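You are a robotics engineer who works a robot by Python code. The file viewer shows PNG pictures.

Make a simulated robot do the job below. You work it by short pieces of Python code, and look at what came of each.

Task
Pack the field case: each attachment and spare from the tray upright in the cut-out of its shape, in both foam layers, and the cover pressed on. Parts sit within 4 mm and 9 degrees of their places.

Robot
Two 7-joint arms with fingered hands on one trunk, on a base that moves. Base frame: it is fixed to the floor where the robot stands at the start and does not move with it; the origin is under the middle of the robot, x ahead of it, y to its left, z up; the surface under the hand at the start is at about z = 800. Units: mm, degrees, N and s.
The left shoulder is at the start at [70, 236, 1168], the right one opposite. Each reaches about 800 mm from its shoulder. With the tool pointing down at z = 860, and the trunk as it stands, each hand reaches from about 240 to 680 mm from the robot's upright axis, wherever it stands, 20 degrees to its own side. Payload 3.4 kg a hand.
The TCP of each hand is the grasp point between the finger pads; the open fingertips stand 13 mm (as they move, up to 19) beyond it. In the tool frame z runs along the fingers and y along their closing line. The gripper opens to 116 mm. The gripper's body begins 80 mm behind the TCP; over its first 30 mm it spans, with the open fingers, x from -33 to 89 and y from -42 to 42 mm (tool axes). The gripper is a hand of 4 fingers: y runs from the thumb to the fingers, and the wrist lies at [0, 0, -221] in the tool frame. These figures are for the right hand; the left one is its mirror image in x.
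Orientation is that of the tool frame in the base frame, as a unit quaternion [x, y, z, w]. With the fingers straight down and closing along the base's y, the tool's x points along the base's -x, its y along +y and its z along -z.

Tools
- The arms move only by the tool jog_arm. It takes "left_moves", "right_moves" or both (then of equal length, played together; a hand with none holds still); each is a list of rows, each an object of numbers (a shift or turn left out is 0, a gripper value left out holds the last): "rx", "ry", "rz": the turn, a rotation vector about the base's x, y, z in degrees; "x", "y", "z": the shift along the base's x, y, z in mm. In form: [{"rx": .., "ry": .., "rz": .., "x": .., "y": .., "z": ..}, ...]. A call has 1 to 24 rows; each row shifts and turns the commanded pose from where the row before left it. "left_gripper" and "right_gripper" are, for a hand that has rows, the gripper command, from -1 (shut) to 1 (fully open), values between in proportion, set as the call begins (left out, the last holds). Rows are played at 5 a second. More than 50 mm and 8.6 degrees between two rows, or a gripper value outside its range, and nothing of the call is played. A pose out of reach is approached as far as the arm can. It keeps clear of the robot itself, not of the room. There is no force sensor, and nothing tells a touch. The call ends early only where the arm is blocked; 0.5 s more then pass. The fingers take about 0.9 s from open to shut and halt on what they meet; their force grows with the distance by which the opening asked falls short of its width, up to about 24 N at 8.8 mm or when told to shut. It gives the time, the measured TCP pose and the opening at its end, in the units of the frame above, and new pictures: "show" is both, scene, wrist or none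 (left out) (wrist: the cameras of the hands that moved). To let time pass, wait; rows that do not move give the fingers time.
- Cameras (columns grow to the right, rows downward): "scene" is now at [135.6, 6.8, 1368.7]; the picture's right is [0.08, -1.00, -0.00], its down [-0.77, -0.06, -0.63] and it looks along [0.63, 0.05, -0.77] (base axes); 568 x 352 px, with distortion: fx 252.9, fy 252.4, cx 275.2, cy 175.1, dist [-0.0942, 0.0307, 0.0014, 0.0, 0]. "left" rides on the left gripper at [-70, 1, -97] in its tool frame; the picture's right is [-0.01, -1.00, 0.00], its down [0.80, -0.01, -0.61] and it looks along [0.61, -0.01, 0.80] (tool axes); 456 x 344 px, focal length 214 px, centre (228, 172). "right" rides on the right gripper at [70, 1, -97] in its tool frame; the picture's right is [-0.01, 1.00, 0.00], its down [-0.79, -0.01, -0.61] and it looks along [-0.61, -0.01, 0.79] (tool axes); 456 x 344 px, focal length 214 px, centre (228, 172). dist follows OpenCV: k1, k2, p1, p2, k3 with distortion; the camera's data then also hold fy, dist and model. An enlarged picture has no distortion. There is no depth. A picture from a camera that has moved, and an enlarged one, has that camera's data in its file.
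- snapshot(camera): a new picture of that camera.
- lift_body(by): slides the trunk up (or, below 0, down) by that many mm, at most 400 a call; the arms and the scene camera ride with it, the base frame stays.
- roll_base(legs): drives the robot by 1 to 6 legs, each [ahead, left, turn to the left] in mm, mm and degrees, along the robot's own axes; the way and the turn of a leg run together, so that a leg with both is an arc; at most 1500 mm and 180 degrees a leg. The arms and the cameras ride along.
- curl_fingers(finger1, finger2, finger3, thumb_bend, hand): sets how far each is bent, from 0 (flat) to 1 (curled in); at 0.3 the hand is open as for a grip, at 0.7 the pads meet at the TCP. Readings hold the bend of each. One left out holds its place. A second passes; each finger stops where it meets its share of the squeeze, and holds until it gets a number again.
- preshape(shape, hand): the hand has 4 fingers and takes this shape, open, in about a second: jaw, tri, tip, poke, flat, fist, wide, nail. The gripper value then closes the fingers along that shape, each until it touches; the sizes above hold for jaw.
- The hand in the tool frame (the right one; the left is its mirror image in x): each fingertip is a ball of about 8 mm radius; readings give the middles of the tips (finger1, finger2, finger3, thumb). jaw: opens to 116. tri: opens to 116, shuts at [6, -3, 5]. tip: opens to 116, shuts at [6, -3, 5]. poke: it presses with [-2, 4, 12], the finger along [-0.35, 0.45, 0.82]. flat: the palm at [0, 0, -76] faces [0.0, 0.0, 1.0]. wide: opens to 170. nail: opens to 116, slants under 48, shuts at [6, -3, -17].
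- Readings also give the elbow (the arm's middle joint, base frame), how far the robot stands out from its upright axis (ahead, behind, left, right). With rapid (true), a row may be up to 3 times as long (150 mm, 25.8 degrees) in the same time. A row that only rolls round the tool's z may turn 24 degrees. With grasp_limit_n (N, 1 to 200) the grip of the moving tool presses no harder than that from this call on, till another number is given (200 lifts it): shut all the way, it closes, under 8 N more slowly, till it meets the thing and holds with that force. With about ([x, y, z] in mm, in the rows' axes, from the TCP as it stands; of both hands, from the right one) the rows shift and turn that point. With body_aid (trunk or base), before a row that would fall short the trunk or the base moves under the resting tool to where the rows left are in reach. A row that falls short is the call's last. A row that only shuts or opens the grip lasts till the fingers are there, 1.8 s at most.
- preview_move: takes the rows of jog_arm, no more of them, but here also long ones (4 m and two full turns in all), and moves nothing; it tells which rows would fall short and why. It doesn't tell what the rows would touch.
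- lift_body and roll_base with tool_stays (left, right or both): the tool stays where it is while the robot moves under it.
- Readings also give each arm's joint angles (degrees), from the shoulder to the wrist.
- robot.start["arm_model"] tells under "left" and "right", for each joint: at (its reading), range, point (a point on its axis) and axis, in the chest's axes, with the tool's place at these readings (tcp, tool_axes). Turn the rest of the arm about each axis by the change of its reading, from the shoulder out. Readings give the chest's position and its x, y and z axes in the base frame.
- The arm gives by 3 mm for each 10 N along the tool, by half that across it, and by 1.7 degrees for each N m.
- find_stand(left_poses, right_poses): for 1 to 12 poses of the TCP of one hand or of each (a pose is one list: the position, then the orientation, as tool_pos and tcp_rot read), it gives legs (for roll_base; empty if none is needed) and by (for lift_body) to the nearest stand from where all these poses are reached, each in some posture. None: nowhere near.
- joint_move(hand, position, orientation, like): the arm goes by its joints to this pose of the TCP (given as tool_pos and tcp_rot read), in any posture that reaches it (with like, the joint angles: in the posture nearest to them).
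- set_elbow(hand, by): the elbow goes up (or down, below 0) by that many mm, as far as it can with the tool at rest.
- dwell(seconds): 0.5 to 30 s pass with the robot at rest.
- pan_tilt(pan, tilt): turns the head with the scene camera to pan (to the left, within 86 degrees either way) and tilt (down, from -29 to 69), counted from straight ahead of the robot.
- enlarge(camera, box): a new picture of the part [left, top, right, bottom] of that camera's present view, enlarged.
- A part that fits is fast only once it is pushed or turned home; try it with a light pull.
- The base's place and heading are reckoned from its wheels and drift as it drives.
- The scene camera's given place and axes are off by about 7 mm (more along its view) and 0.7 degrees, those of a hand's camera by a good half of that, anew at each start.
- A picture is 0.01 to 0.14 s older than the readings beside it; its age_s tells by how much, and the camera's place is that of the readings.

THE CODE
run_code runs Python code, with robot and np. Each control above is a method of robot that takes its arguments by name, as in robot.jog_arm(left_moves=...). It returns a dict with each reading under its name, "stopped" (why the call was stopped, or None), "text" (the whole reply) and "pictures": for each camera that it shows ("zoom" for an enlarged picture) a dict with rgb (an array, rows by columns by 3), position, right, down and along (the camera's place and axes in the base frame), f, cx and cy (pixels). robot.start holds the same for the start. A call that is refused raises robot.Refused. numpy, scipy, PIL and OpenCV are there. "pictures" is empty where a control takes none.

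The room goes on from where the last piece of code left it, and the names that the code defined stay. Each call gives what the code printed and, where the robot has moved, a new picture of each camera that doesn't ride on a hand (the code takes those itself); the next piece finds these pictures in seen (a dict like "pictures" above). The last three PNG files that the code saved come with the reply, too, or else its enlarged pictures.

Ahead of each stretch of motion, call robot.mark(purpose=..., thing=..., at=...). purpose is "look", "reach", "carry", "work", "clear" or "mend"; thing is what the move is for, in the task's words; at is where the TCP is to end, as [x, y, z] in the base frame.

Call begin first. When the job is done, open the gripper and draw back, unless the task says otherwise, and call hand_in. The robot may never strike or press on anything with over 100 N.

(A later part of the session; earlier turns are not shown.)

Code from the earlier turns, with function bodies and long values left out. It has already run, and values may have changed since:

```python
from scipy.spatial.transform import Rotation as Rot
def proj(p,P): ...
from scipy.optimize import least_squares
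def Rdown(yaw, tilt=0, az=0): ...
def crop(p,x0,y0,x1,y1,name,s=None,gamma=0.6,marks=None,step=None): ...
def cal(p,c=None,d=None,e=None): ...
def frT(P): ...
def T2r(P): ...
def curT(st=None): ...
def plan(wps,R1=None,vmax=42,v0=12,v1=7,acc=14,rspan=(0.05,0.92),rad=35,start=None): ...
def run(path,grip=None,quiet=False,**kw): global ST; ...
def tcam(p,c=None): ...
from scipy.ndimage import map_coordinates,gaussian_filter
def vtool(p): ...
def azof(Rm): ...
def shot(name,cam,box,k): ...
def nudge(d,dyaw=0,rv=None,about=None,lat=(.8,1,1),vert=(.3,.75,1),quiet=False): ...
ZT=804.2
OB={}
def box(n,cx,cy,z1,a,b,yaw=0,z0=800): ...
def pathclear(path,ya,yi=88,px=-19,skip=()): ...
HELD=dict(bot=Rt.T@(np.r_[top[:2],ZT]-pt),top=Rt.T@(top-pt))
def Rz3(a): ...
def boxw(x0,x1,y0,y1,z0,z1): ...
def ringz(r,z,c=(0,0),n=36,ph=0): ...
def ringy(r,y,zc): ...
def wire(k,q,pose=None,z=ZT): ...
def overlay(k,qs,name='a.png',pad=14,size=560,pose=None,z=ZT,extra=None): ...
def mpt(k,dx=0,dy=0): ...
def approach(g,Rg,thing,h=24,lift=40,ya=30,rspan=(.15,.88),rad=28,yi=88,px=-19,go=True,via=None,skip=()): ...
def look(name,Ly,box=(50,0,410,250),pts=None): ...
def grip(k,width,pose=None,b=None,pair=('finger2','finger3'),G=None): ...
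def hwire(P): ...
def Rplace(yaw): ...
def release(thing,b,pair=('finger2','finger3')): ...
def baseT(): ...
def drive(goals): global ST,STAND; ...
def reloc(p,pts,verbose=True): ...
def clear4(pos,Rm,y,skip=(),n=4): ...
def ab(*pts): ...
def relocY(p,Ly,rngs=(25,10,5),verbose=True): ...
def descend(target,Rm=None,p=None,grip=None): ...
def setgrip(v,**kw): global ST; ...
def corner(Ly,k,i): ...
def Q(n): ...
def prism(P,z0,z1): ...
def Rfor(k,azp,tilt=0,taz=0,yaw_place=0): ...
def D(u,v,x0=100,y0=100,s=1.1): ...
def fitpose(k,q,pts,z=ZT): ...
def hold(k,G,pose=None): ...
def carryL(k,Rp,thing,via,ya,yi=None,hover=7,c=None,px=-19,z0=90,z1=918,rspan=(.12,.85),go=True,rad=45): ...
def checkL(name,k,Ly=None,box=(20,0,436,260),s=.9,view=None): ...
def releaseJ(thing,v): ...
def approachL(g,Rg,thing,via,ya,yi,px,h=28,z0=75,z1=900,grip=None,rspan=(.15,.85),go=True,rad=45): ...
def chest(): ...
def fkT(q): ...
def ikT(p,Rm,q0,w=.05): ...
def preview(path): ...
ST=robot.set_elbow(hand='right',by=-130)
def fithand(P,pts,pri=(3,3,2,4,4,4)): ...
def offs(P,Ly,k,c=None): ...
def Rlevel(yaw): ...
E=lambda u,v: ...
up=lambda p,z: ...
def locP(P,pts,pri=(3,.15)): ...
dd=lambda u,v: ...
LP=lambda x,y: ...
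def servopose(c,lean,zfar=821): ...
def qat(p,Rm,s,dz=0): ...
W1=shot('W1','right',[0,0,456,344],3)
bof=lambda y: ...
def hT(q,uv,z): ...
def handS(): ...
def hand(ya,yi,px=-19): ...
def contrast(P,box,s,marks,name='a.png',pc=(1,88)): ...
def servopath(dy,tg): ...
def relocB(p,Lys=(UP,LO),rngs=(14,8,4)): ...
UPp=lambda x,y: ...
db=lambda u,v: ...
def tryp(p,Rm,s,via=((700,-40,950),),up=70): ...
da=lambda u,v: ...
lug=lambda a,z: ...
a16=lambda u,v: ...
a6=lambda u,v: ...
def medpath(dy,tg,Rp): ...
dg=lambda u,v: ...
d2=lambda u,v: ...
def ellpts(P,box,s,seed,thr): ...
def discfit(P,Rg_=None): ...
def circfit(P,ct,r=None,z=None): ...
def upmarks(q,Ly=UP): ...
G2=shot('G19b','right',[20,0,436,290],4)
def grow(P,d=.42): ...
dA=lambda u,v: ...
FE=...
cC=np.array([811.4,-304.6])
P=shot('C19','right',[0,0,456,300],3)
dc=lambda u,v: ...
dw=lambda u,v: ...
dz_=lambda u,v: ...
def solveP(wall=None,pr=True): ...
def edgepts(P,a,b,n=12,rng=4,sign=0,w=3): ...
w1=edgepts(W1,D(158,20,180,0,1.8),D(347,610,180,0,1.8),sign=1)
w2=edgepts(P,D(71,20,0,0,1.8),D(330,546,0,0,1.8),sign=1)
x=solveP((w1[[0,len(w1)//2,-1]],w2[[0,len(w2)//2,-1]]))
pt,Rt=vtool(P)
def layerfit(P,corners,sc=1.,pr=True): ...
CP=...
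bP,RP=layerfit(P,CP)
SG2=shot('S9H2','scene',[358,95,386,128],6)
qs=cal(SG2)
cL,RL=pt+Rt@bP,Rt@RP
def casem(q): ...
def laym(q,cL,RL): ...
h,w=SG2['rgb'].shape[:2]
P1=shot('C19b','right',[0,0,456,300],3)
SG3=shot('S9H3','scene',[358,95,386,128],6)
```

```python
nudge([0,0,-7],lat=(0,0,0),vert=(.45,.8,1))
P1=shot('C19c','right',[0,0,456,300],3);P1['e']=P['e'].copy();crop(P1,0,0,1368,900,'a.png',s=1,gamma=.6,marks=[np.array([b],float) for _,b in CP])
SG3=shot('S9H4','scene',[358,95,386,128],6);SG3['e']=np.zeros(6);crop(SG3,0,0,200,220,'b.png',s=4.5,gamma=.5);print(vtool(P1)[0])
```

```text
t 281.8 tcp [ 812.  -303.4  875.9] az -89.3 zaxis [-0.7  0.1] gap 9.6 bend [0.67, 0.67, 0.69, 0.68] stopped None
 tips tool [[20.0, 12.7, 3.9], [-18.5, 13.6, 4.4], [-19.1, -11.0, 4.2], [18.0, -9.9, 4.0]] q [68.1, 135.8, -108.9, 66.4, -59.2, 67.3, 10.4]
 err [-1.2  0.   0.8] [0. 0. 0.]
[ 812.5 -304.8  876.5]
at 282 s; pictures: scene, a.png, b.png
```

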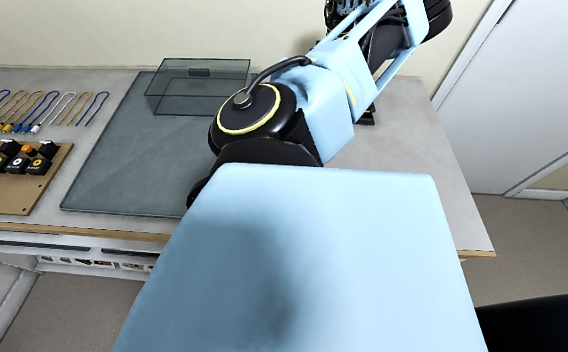

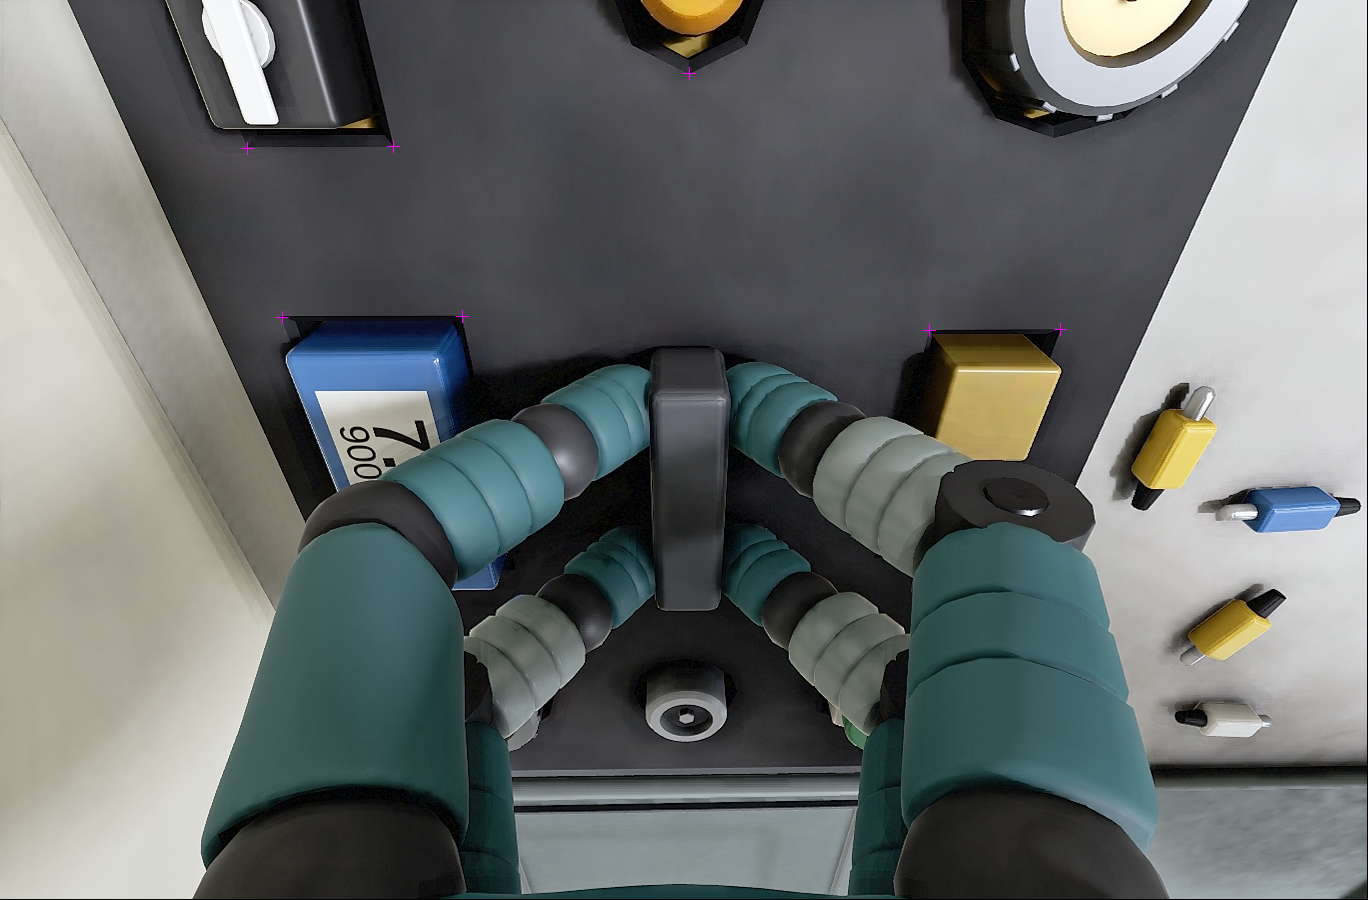

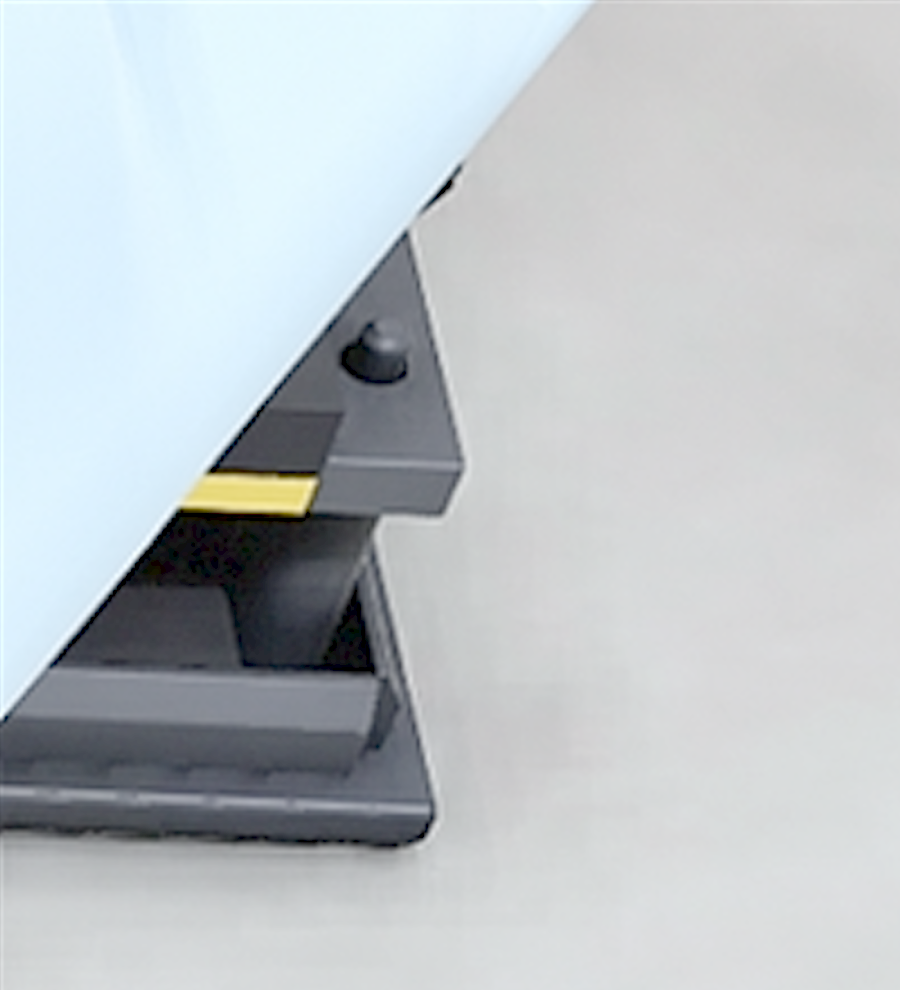

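```python
robot.mark(purpose='clear',thing='upper foam layer',at=ST['right_tool_pos']);setgrip(-.5);TIPS=np.array(ST['right_fingertips'])
P1=shot('C19d','right',[0,0,456,300],3);P1['e']=P['e'].copy();crop(P1,0,0,1368,900,'a.png',s=1,gamma=.6,marks=[np.array([b],float) for _,b in CP])
SG4=shot('S9H5','scene',[358,95,386,128],6);crop(SG4,0,0,200,220,'b.png',s=3,gamma=.5)
SC=shot('S9C','scene',[135,48,262,126],6);SC['e']=np.zeros(6);crop(SC,0,0,762,468,'c.png',s=1.8,gamma=.8,marks=[proj(cal(SC),frT(w)) for w in boxw(718,910,-59,228.5,804.2,881)+boxw(807,821,54.5,114.5,881,902)]);
```

```text
t 282.8 tcp [ 811.9 -303.7  874.5] az -89.3 zaxis [-0.7  0.2] gap 30.1 bend [0.6, 0.6, 0.6, 0.59] stopped None
 tips tool [[18.9, 22.5, 4.4], [-19.4, 21.8, 4.7], [-18.9, -22.1, 4.3], [18.4, -23.4, 4.1]] q [68.1, 135.6, -108.9, 66.2, -59.2, 67.4, 10.3]
at 283 s; pictures: scene, a.png, b.png, c.png
```

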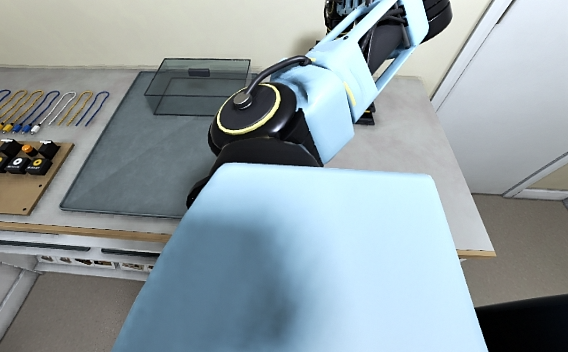

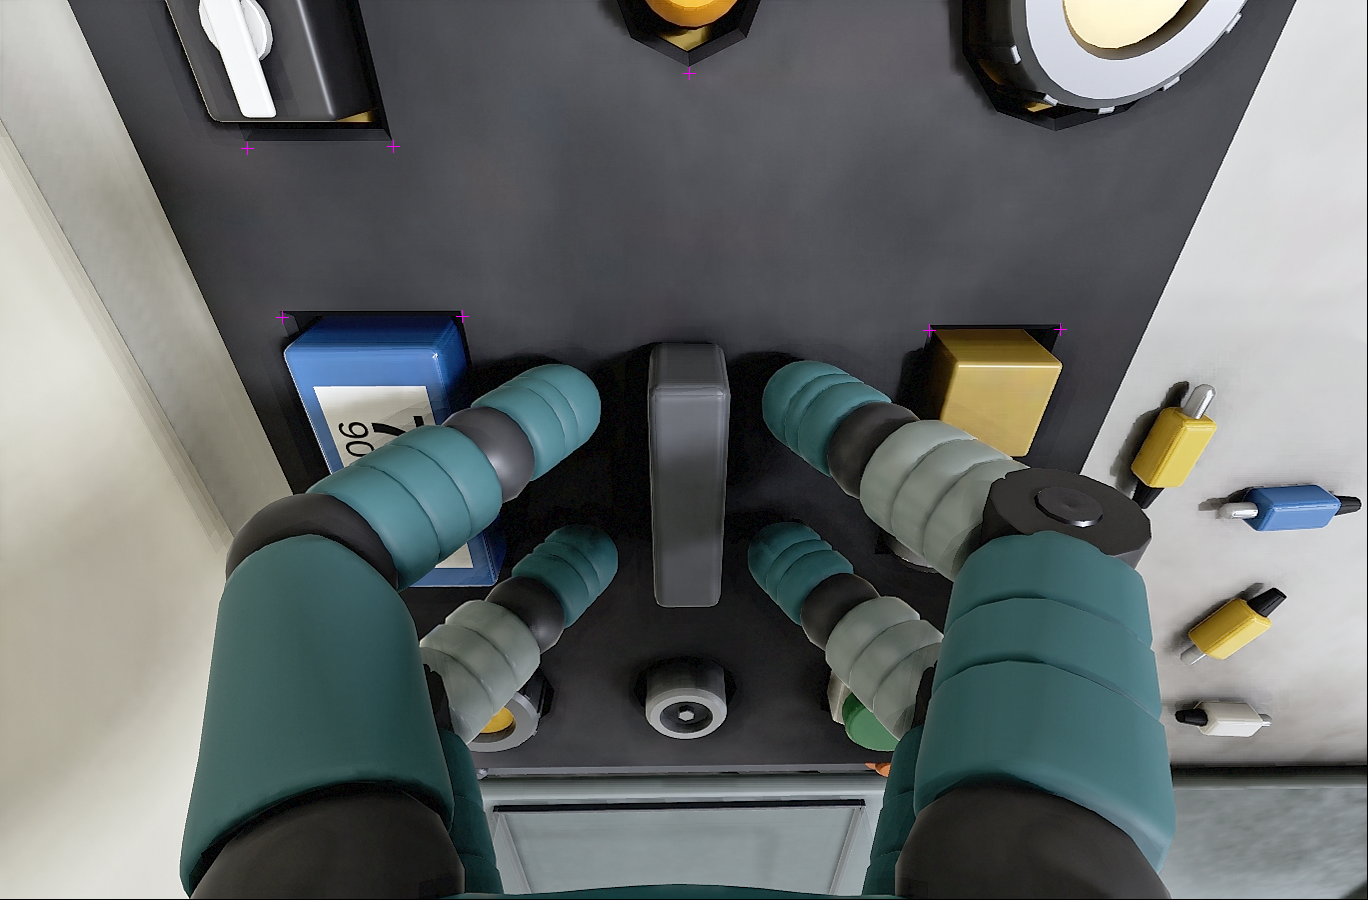

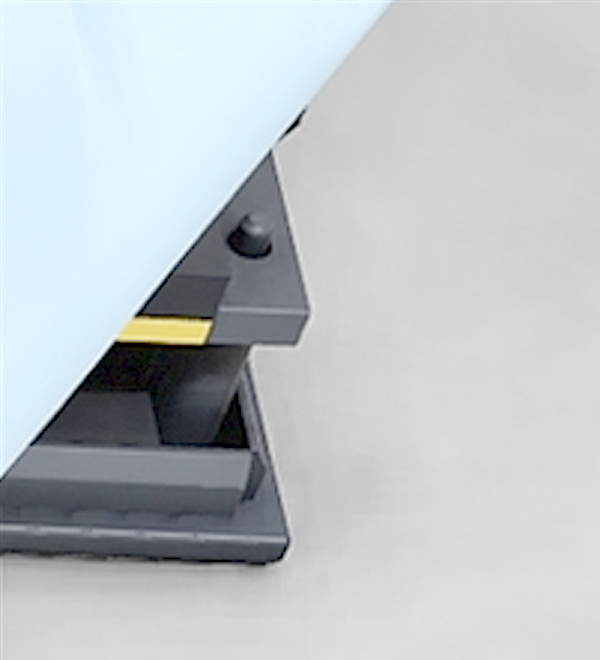

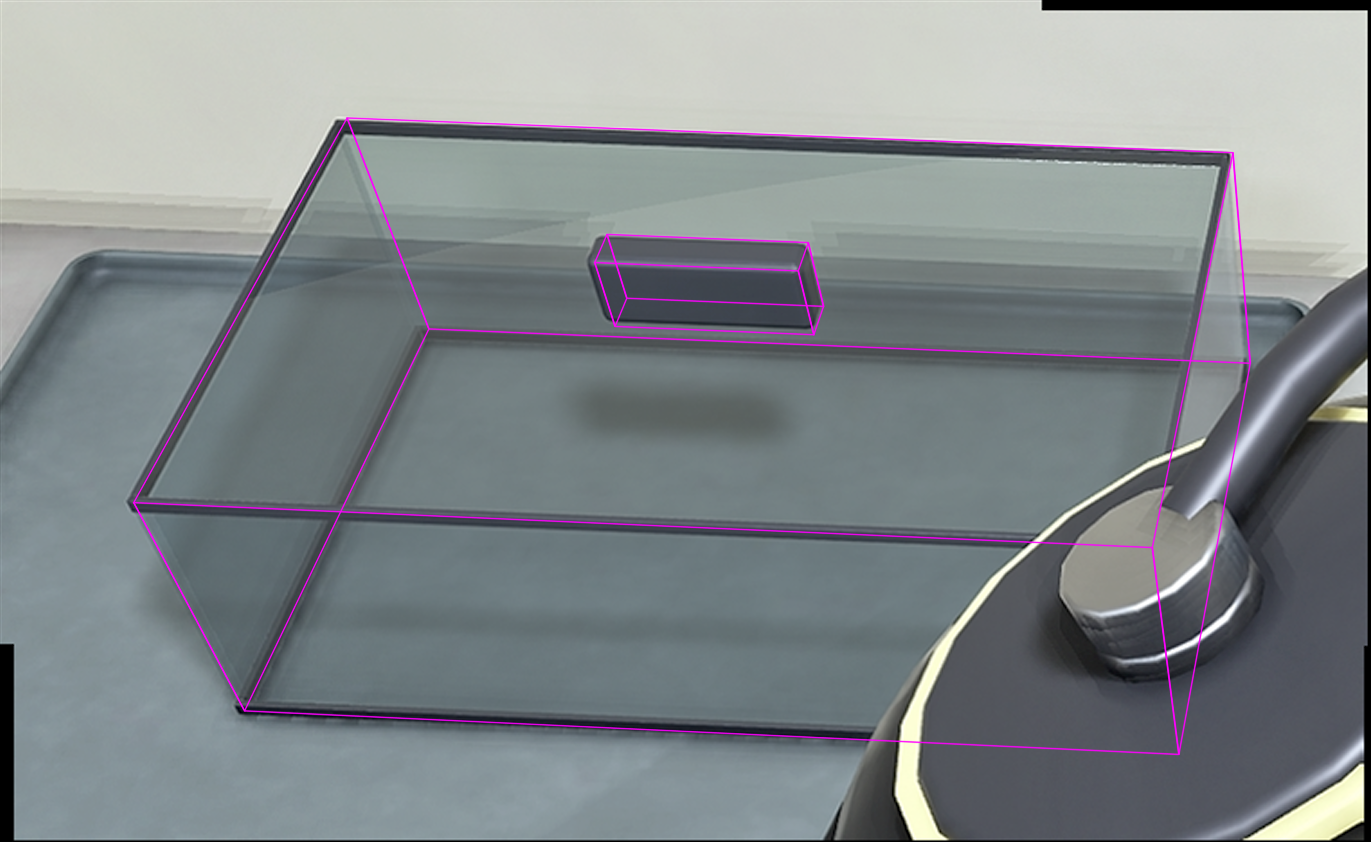

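```python
box('layer',cC[0],cC[1],862,174,272);box('layerparts',cC[0],cC[1],878,160,205);box('handle',cC[0],cC[1],883,14,52)
Rg=Rdown(-90);g=np.array([813.5,85.8,897.5]);p0,R0=curT();hov=g+[0,0,28]
path=plan([p0+[0,0,62],np.r_[hov[:2],950],hov],Rg,v0=8,v1=4,acc=13,vmax=48,rad=35);pathclear(path,None,skip=('layerparts',));preview(path+[(g,Rg),(g+[0,0,100],Rg),(np.array([812,-304,997]),Rg),(np.array([812,-304,895]),Rg)])
robot.mark(purpose='reach',thing='cover',at=T2r(g).tolist());run(path)
H=shot('H20','right',[0,0,456,300],3);H['e']=np.zeros(6);q=cal(H)
COV=boxw(-96,96,-144,144,0,77);COVH=boxw(-7,7,-30,30,77.5,98)
def covm(q,c,Rm=np.eye(3)):
    out=[]
    for w in COV+COVH:
        X=w@Rm.T+c
        for a,b in (zip(X,np.roll(X,-1,0)) if len(X)>2 else [(X[0],X[1])]):
            S=frT(np.linspace(a,b,40));S=S[(S-q['position'])@q['along']>25]
            if len(S)>1: out.append(proj(q,S[[0,-1]]))
    return out
crop(H,0,0,1368,900,'a.png',s=1,marks=covm(q,np.array([814,84.7,ZT])));
SL=shot('S9L3','scene',[285,60,385,130],6);crop(SL,0,0,600,420,'b.png',s=2.2);
```

```text
path clearance [1.8, 6.6, 22.2, 39.4, 52.0, 64.4, 66.5, 51.5, 50.0, 51.5, 34.6, 32.3, 23.3, 16.1] (14.6, 'covhandle', 'f3')
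18 rows; every row is in reach
t 286.1 tcp [815.2  86.5 924.3] az -90.1 zaxis [ 0.2 -0.2] gap 29.6 bend [0.6, 0.6, 0.6, 0.6] stopped None
 tips tool [[18.3, 22.2, 3.9], [-19.4, 21.8, 4.7], [-18.9, -22.1, 4.3], [17.4, -21.8, 3.6]] q [37.9, 84.1, -27.0, 46.2, -101.2, 94.6, 48.6]
 err [ 1.7  0.7 -1.2] [-0.1 -0.2 -0.1]
at 286 s; pictures: scene, a.png, b.png
```

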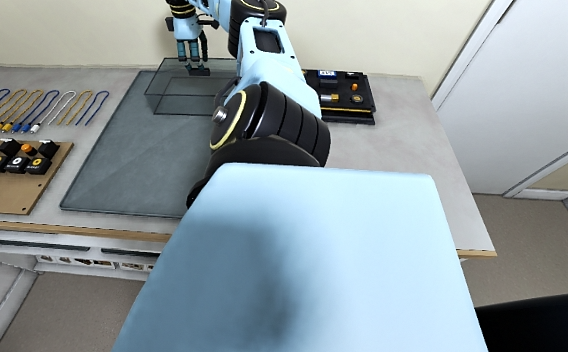

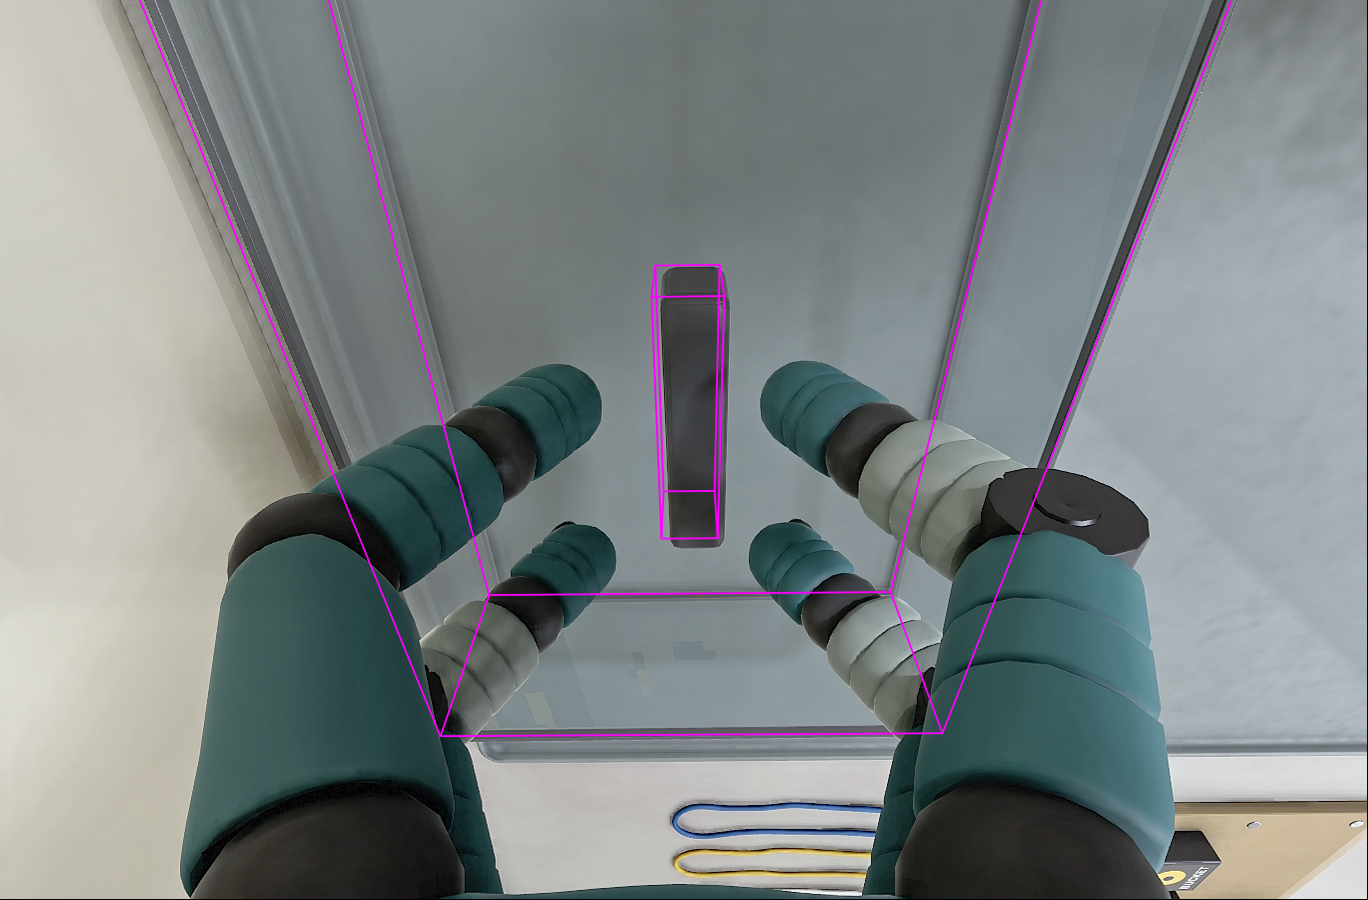

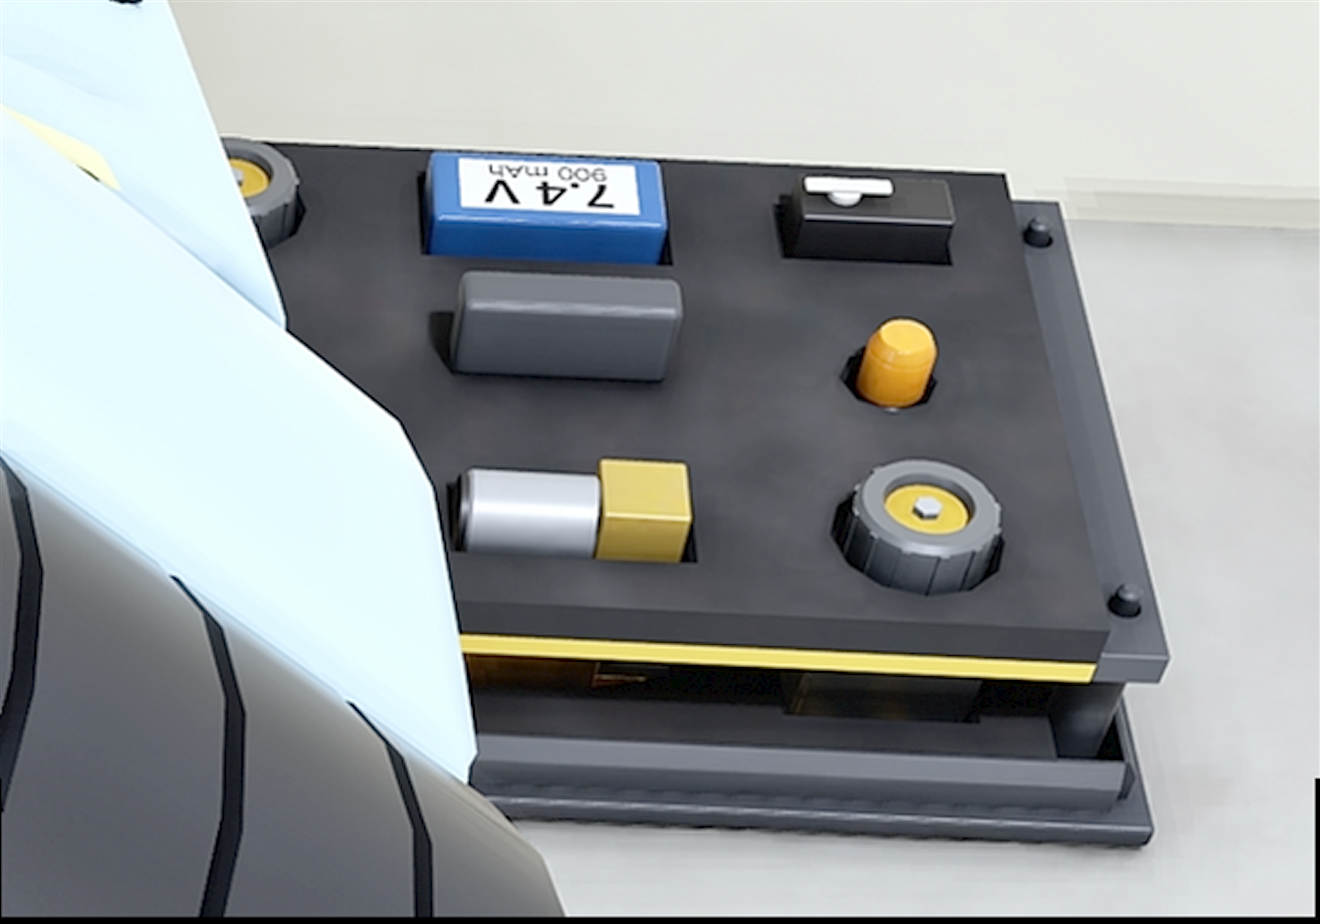

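```python
A=[hT(q,uv,901.8) for uv in ((695,299),(698,548))];print(A,np.linalg.norm(A[1]-A[0]))
g=np.r_[((A[0]+A[1])/2)[:2]+[.4,0],897.3]
descend(g,Rg,H)
G=shot('G20','right',[0,0,456,300],3);G['e']=np.zeros(6);qg=cal(G);cV=np.r_[((A[0]+A[1])/2)[:2],ZT]
crop(G,0,0,1368,900,'a.png',s=1,marks=covm(qg,cV));print(vtool(G)[0])
```

```text
[array([812.5,  55.4, 901.8]), array([811.8, 118.3, 901.8])] 62.90570767866799
shift [ -2.4  -0.2 -27.3] turn [0.  0.  0.1]
t 288.0 tcp [812.1  86.1 898.5] az -90.1 zaxis [ 0.3 -0.1] gap 29.6 bend [0.6, 0.6, 0.6, 0.6] stopped None
 tips tool [[18.3, 22.2, 3.9], [-19.4, 21.8, 4.7], [-18.9, -22.1, 4.3], [17.4, -21.8, 3.6]] q [30.5, 86.1, -29.0, 48.3, -93.8, 88.7, 50.1]
 err [-0.7 -0.2  1.5] [ 0.  -0.2 -0.1]
[812.3  85.4 898.6]
at 288 s; pictures: scene, a.png
```

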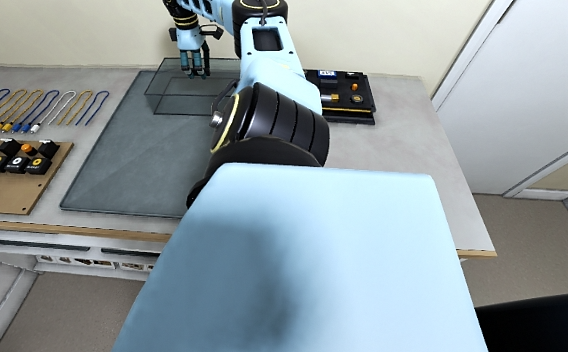

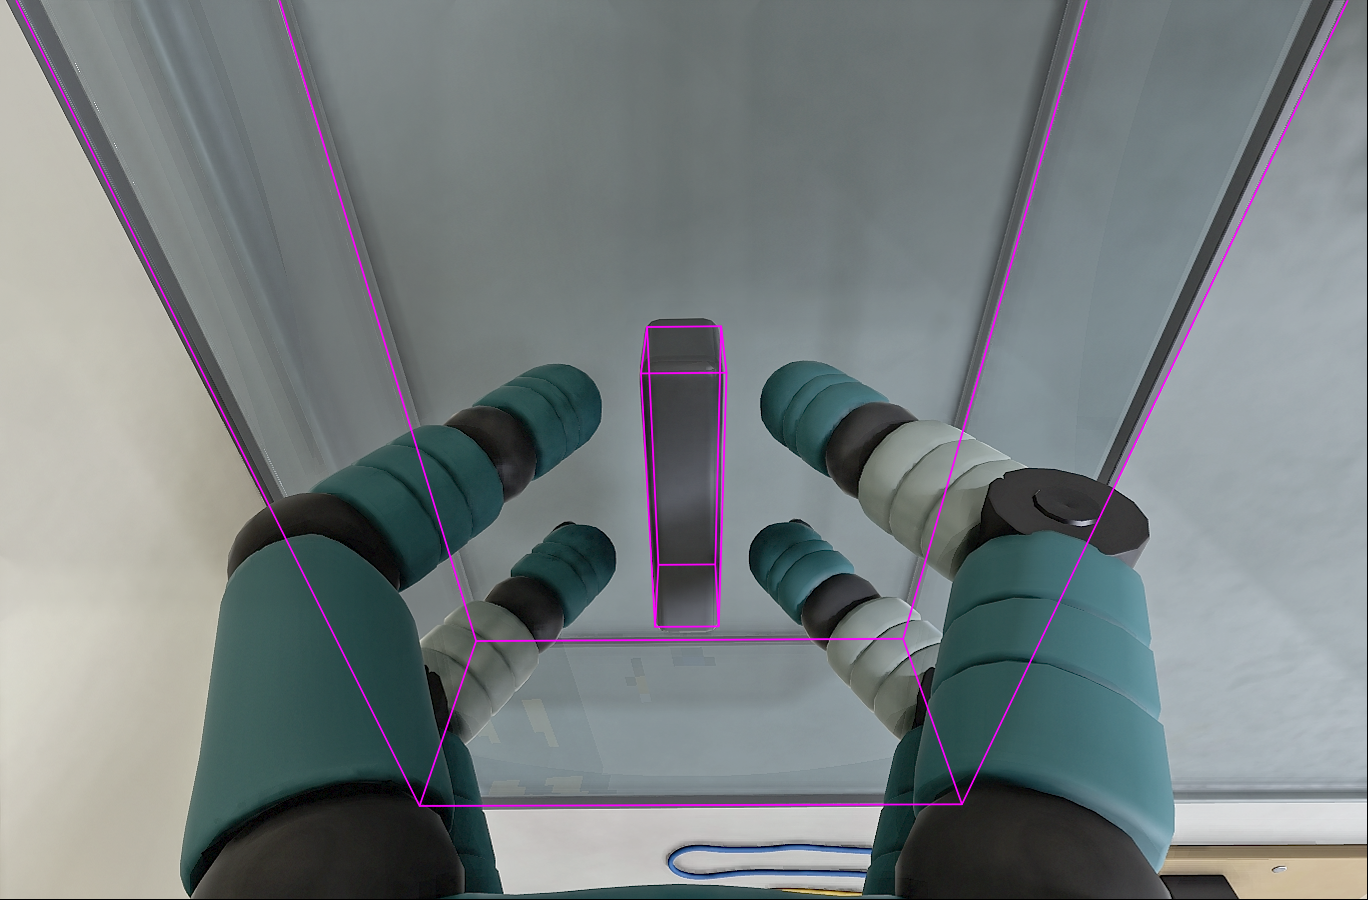

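```python
setgrip(-1);TIPS=np.array(ST['right_fingertips'])
G2=shot('G20b','right',[0,0,456,300],3);G2['e']=np.zeros(6)
crop(G2,0,0,420,240,'a.png',s=3.2,gamma=.6);crop(G2,948,0,1368,240,'b.png',s=3.2,gamma=.6);crop(G2,450,560,920,860,'c.png',s=2.8,gamma=.6);
```

```text
t 289.5 tcp [811.7  85.7 898.2] az -90.1 zaxis [ 0.2 -0.2] gap 11.9 bend [0.68, 0.67, 0.68, 0.66] stopped None
 tips tool [[18.6, 12.1, 3.6], [-18.9, 12.1, 3.7], [-19.3, -11.7, 4.0], [17.9, -12.4, 3.8]] q [30.4, 86.1, -29.1, 48.3, -93.7, 88.6, 50.0]
at 289 s; pictures: scene, a.png, b.png, c.png
```

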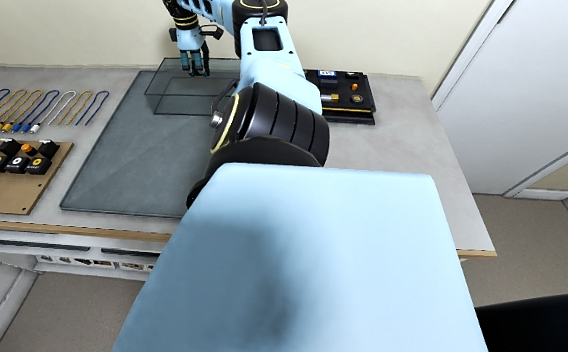

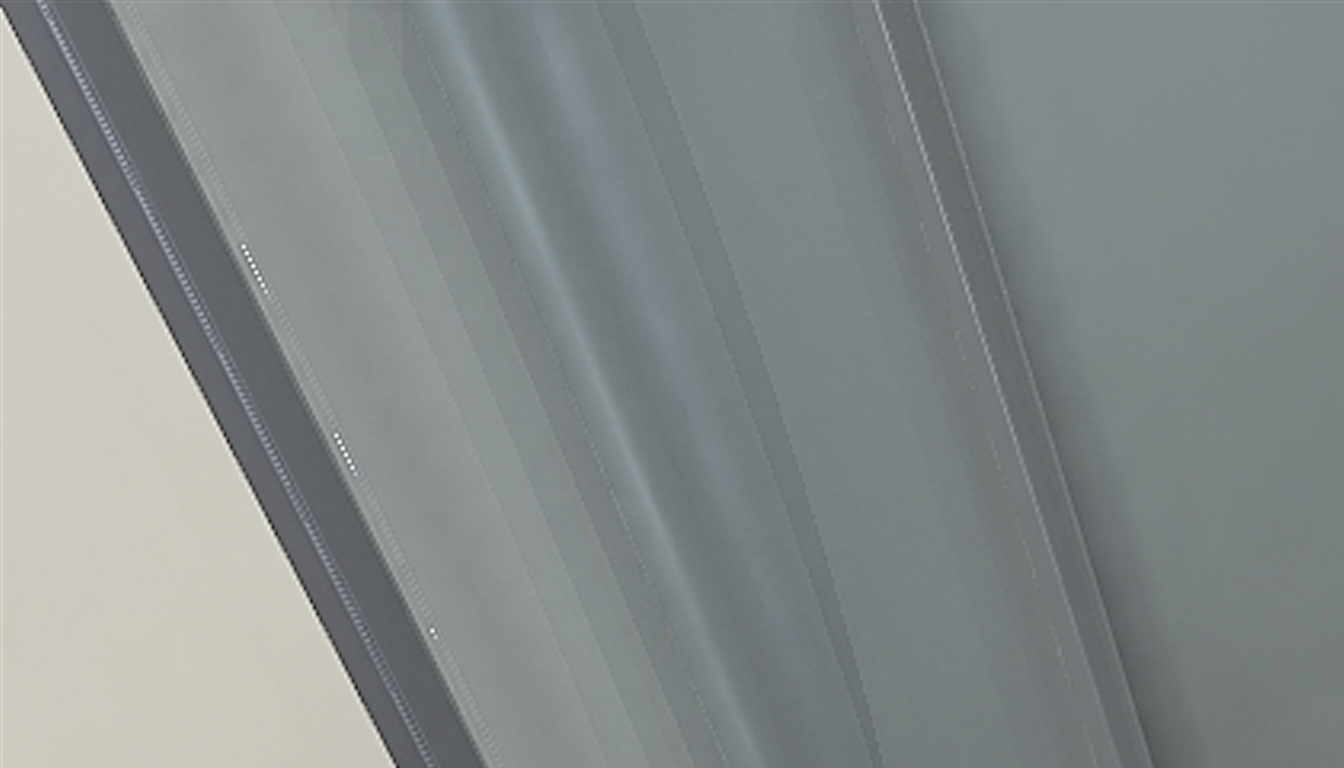

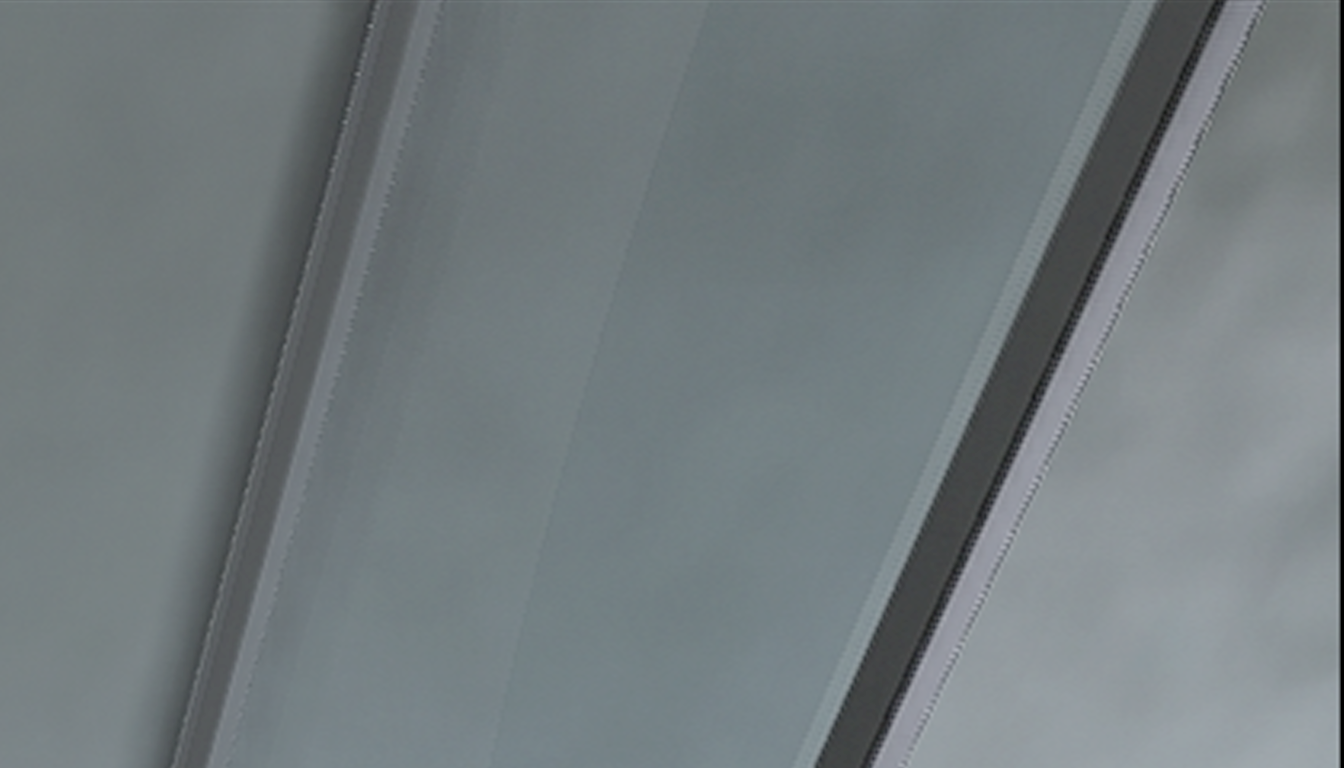

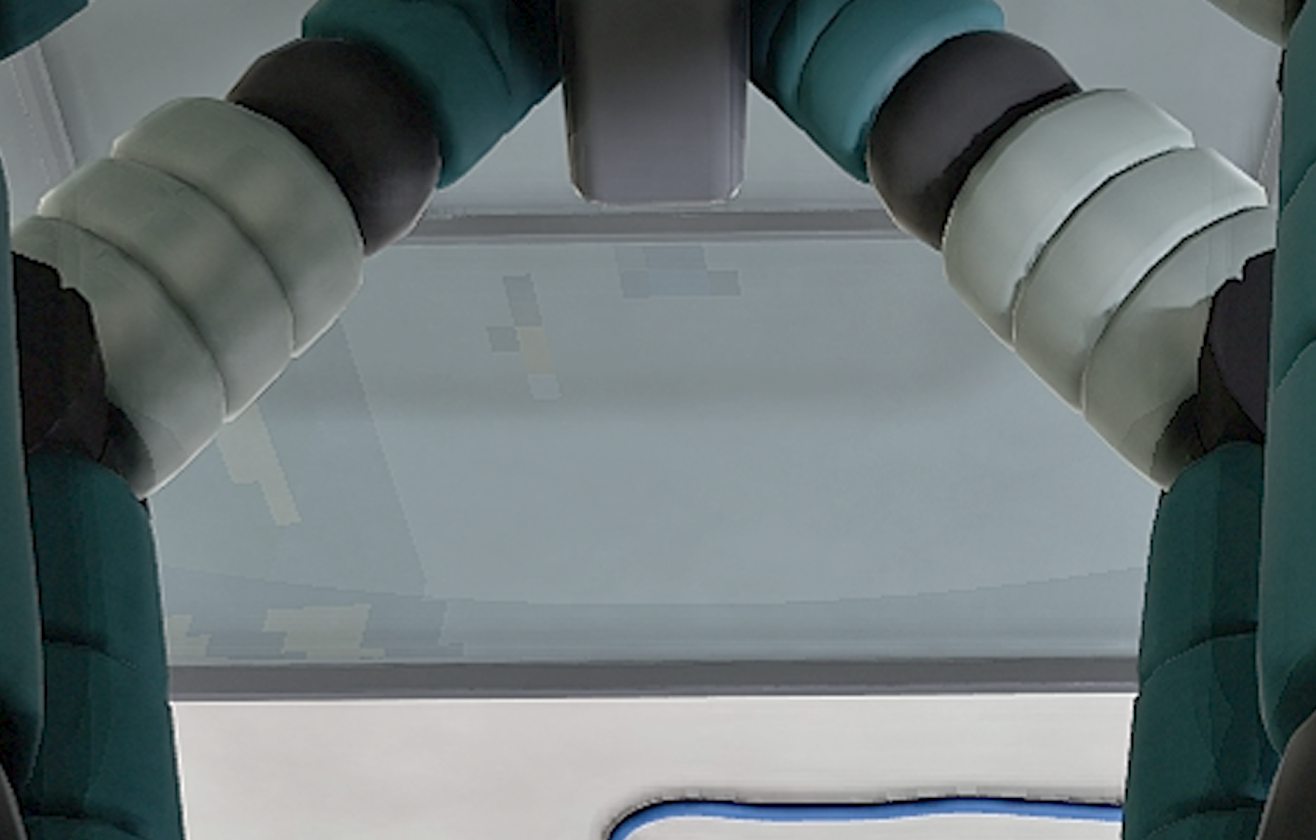

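```python
t=tcam(G2);pt,Rt=vtool(G2);pt=(pt+curT()[0])/2
HELD.clear();HELD.update(k='cover',bot=Rt.T@(cV-pt),R=Rt.T.copy());print(HELD['bot'])
da=lambda u,v:D(u,v,0,0,3.2);db=lambda u,v:D(u,v,948,0,3.2);dc=lambda u,v:D(u,v,450,560,2.8)
LN=[('T',1,[da(0,5),da(398,768)]),('T',-1,[db(1264,0),db(907,768)]),('B',1,[da(917,0),da(1155,768)]),('B',-1,[db(372,0),db(172,768)]),('TE',0,[dc(172,702),dc(1135,692)]),('BE',0,[dc(430,216),dc(885,210)])]
DIM=np.array([96,143.9,77,3.])
def covline(k,s,d):
    a,b,h,tw=d
    return {'T':[[s*a,-60,h],[s*a,0,h]],'B':[[s*(a-tw),-60,0],[s*(a-tw),60,0]],'TE':[[-50,b,h],[50,b,h]],'BE':[[-50,b-tw,0],[50,b-tw,0]]}[k]
def covfit(P,LN,pri,dpri,pts=()):
    t=tcam(P);b0,R0=HELD['bot'],HELD['R'];piv=b0+R0@[0,0,88]
    def pose(x): dR=Rot.from_rotvec(np.radians(x[3:6])).as_matrix();return piv+dR@(b0-piv)+x[:3],dR@R0
    def f(x):
        b,Rm=pose(x);r=[]
        for k,s,E_ in LN:
            A=proj(t,np.array(covline(k,s,DIM+x[6:]))@Rm.T+b);d=A[1]-A[0];r.append((np.array(E_)-A[0])@np.array([d[1],-d[0]])/np.linalg.norm(d)/.7)
        for X,u in pts: r.append((proj(t,np.array([X])@Rm.T+b)[0]-u)/1.2)
        return np.concatenate(r+[x[:6]/pri,x[6:]/dpri])
    s=least_squares(f,np.zeros(10))
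    with np.printoptions(precision=2): print('cover in hand',s.x[:6],'dims',DIM+s.x[6:],'res',np.round(s.fun[:-10],1))
    return (*pose(s.x),DIM+s.x[6:])
bV,RV,DIM=covfit(G2,LN,[1.5,2,.7,.6,.3,1.5],[1,.7,1,1]);HELD['bot'],HELD['R']=bV,RV;print(bV,np.degrees((Rt@RV)[:2,2]),azof(Rt@RV))
OBc={k:OB.pop(k) for k in ('cover','covhandle')}
robot.mark(purpose='carry',thing='cover',at=T2r([812,-304.6,905]).tolist())
p0,R0=curT();path=plan([p0+[0,0,55],p0+[0,-22,103]],None,v0=5,v1=8,acc=9,vmax=35,rad=30);preview(path);run(path)
L1=shot('L20','right',[0,0,456,300],3);L1['e']=np.zeros(6)
crop(L1,0,0,1368,900,'a.png',s=1,marks=[np.array([u]) for *_,E_ in LN for u in E_]);
```

```text
[-1.7  0.4 93.8]
cover in hand [-0.24 -0.14 -0.14  0.02 -0.09 -0.74] dims [ 96.02 143.95  77.37   3.84] res [ 0.   0.3 -0.1  0.5 -0.3 -0.1 -0.6 -0.  -0.5  0.3 -0.2  0.4]
[-2.1  0.2 93.6] [-0.  -0.1] 0.7395139669694942
7 rows; every row is in reach
t 292.1 tcp [811.   63.2 999.8] az -90.1 zaxis [ 0.2 -0.2] gap 12.5 bend [0.68, 0.67, 0.68, 0.66] stopped None
 tips tool [[18.6, 12.1, 3.6], [-18.9, 12.1, 3.7], [-19.3, -11.7, 4.0], [17.5, -12.7, 3.6]] q [41.6, 90.6, -23.8, 51.3, -101.2, 103.9, 49.2]
 err [-0.7 -0.5 -1.4] [0. 0. 0.]
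at 292 s; pictures: scene, a.png
```

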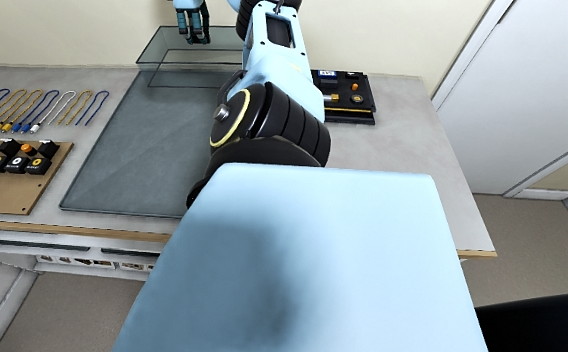

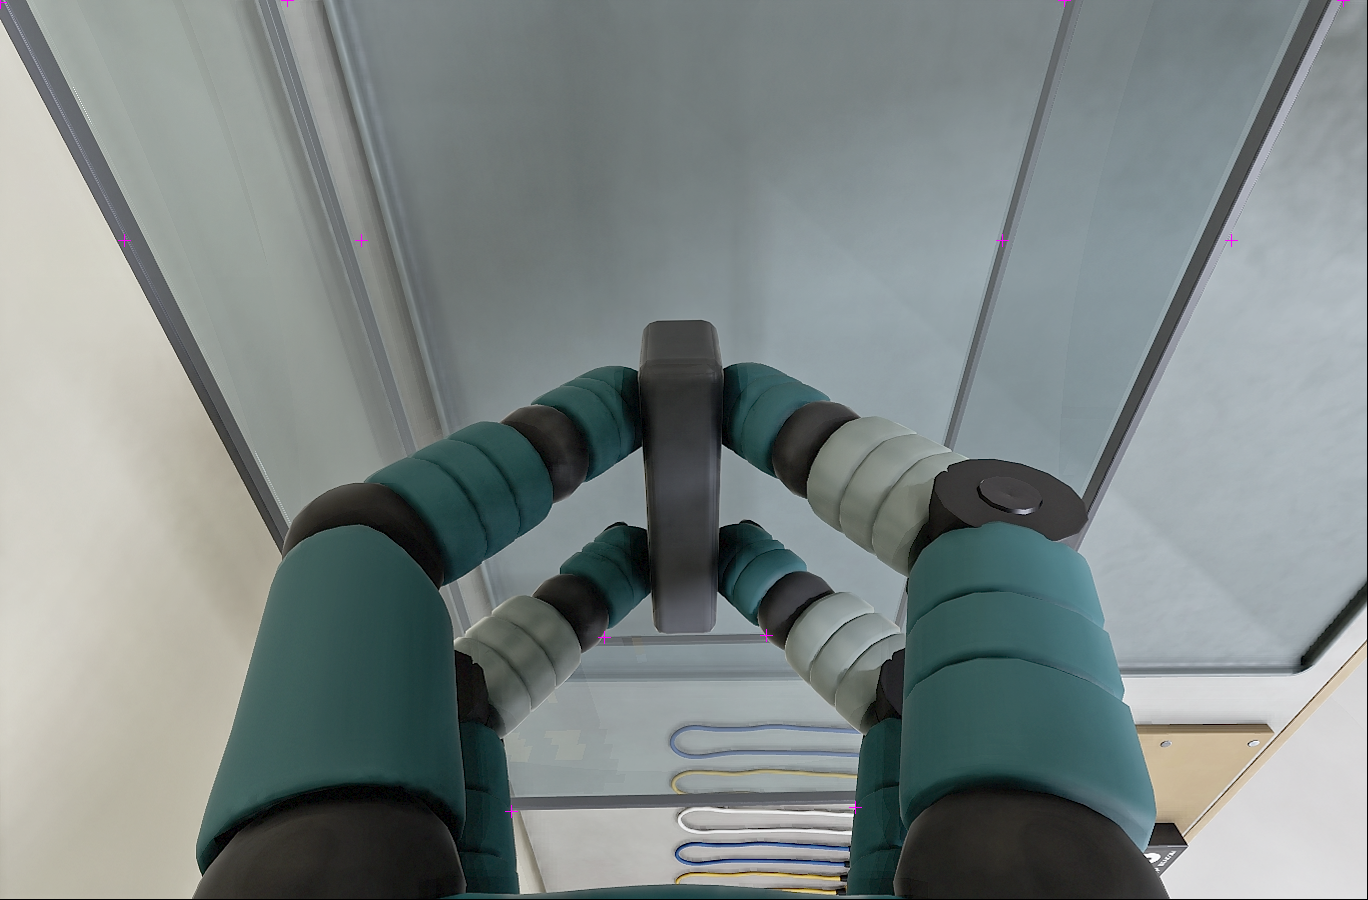

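```python
def covedges(P,rng=9):
    t=tcam(P);out=[]
    for k,s,seg in (('T',1,(-60,0)),('T',-1,(-60,0)),('B',1,(-55,40)),('B',-1,(-55,40))):
        A=np.array(covline(k,s,DIM),float);A[:,1]=seg;uv=proj(t,A@HELD['R'].T+HELD['bot']);out.append((k,s,uv))
    return out
crop(L1,0,60,420,300,'a.png',s=3.2,gamma=.6);crop(L1,948,60,1368,300,'b.png',s=3.2,gamma=.6);crop(L1,450,600,920,840,'c.png',s=2.8,gamma=.6);
```

```text
at 292 s; pictures: a.png, b.png, c.png
```

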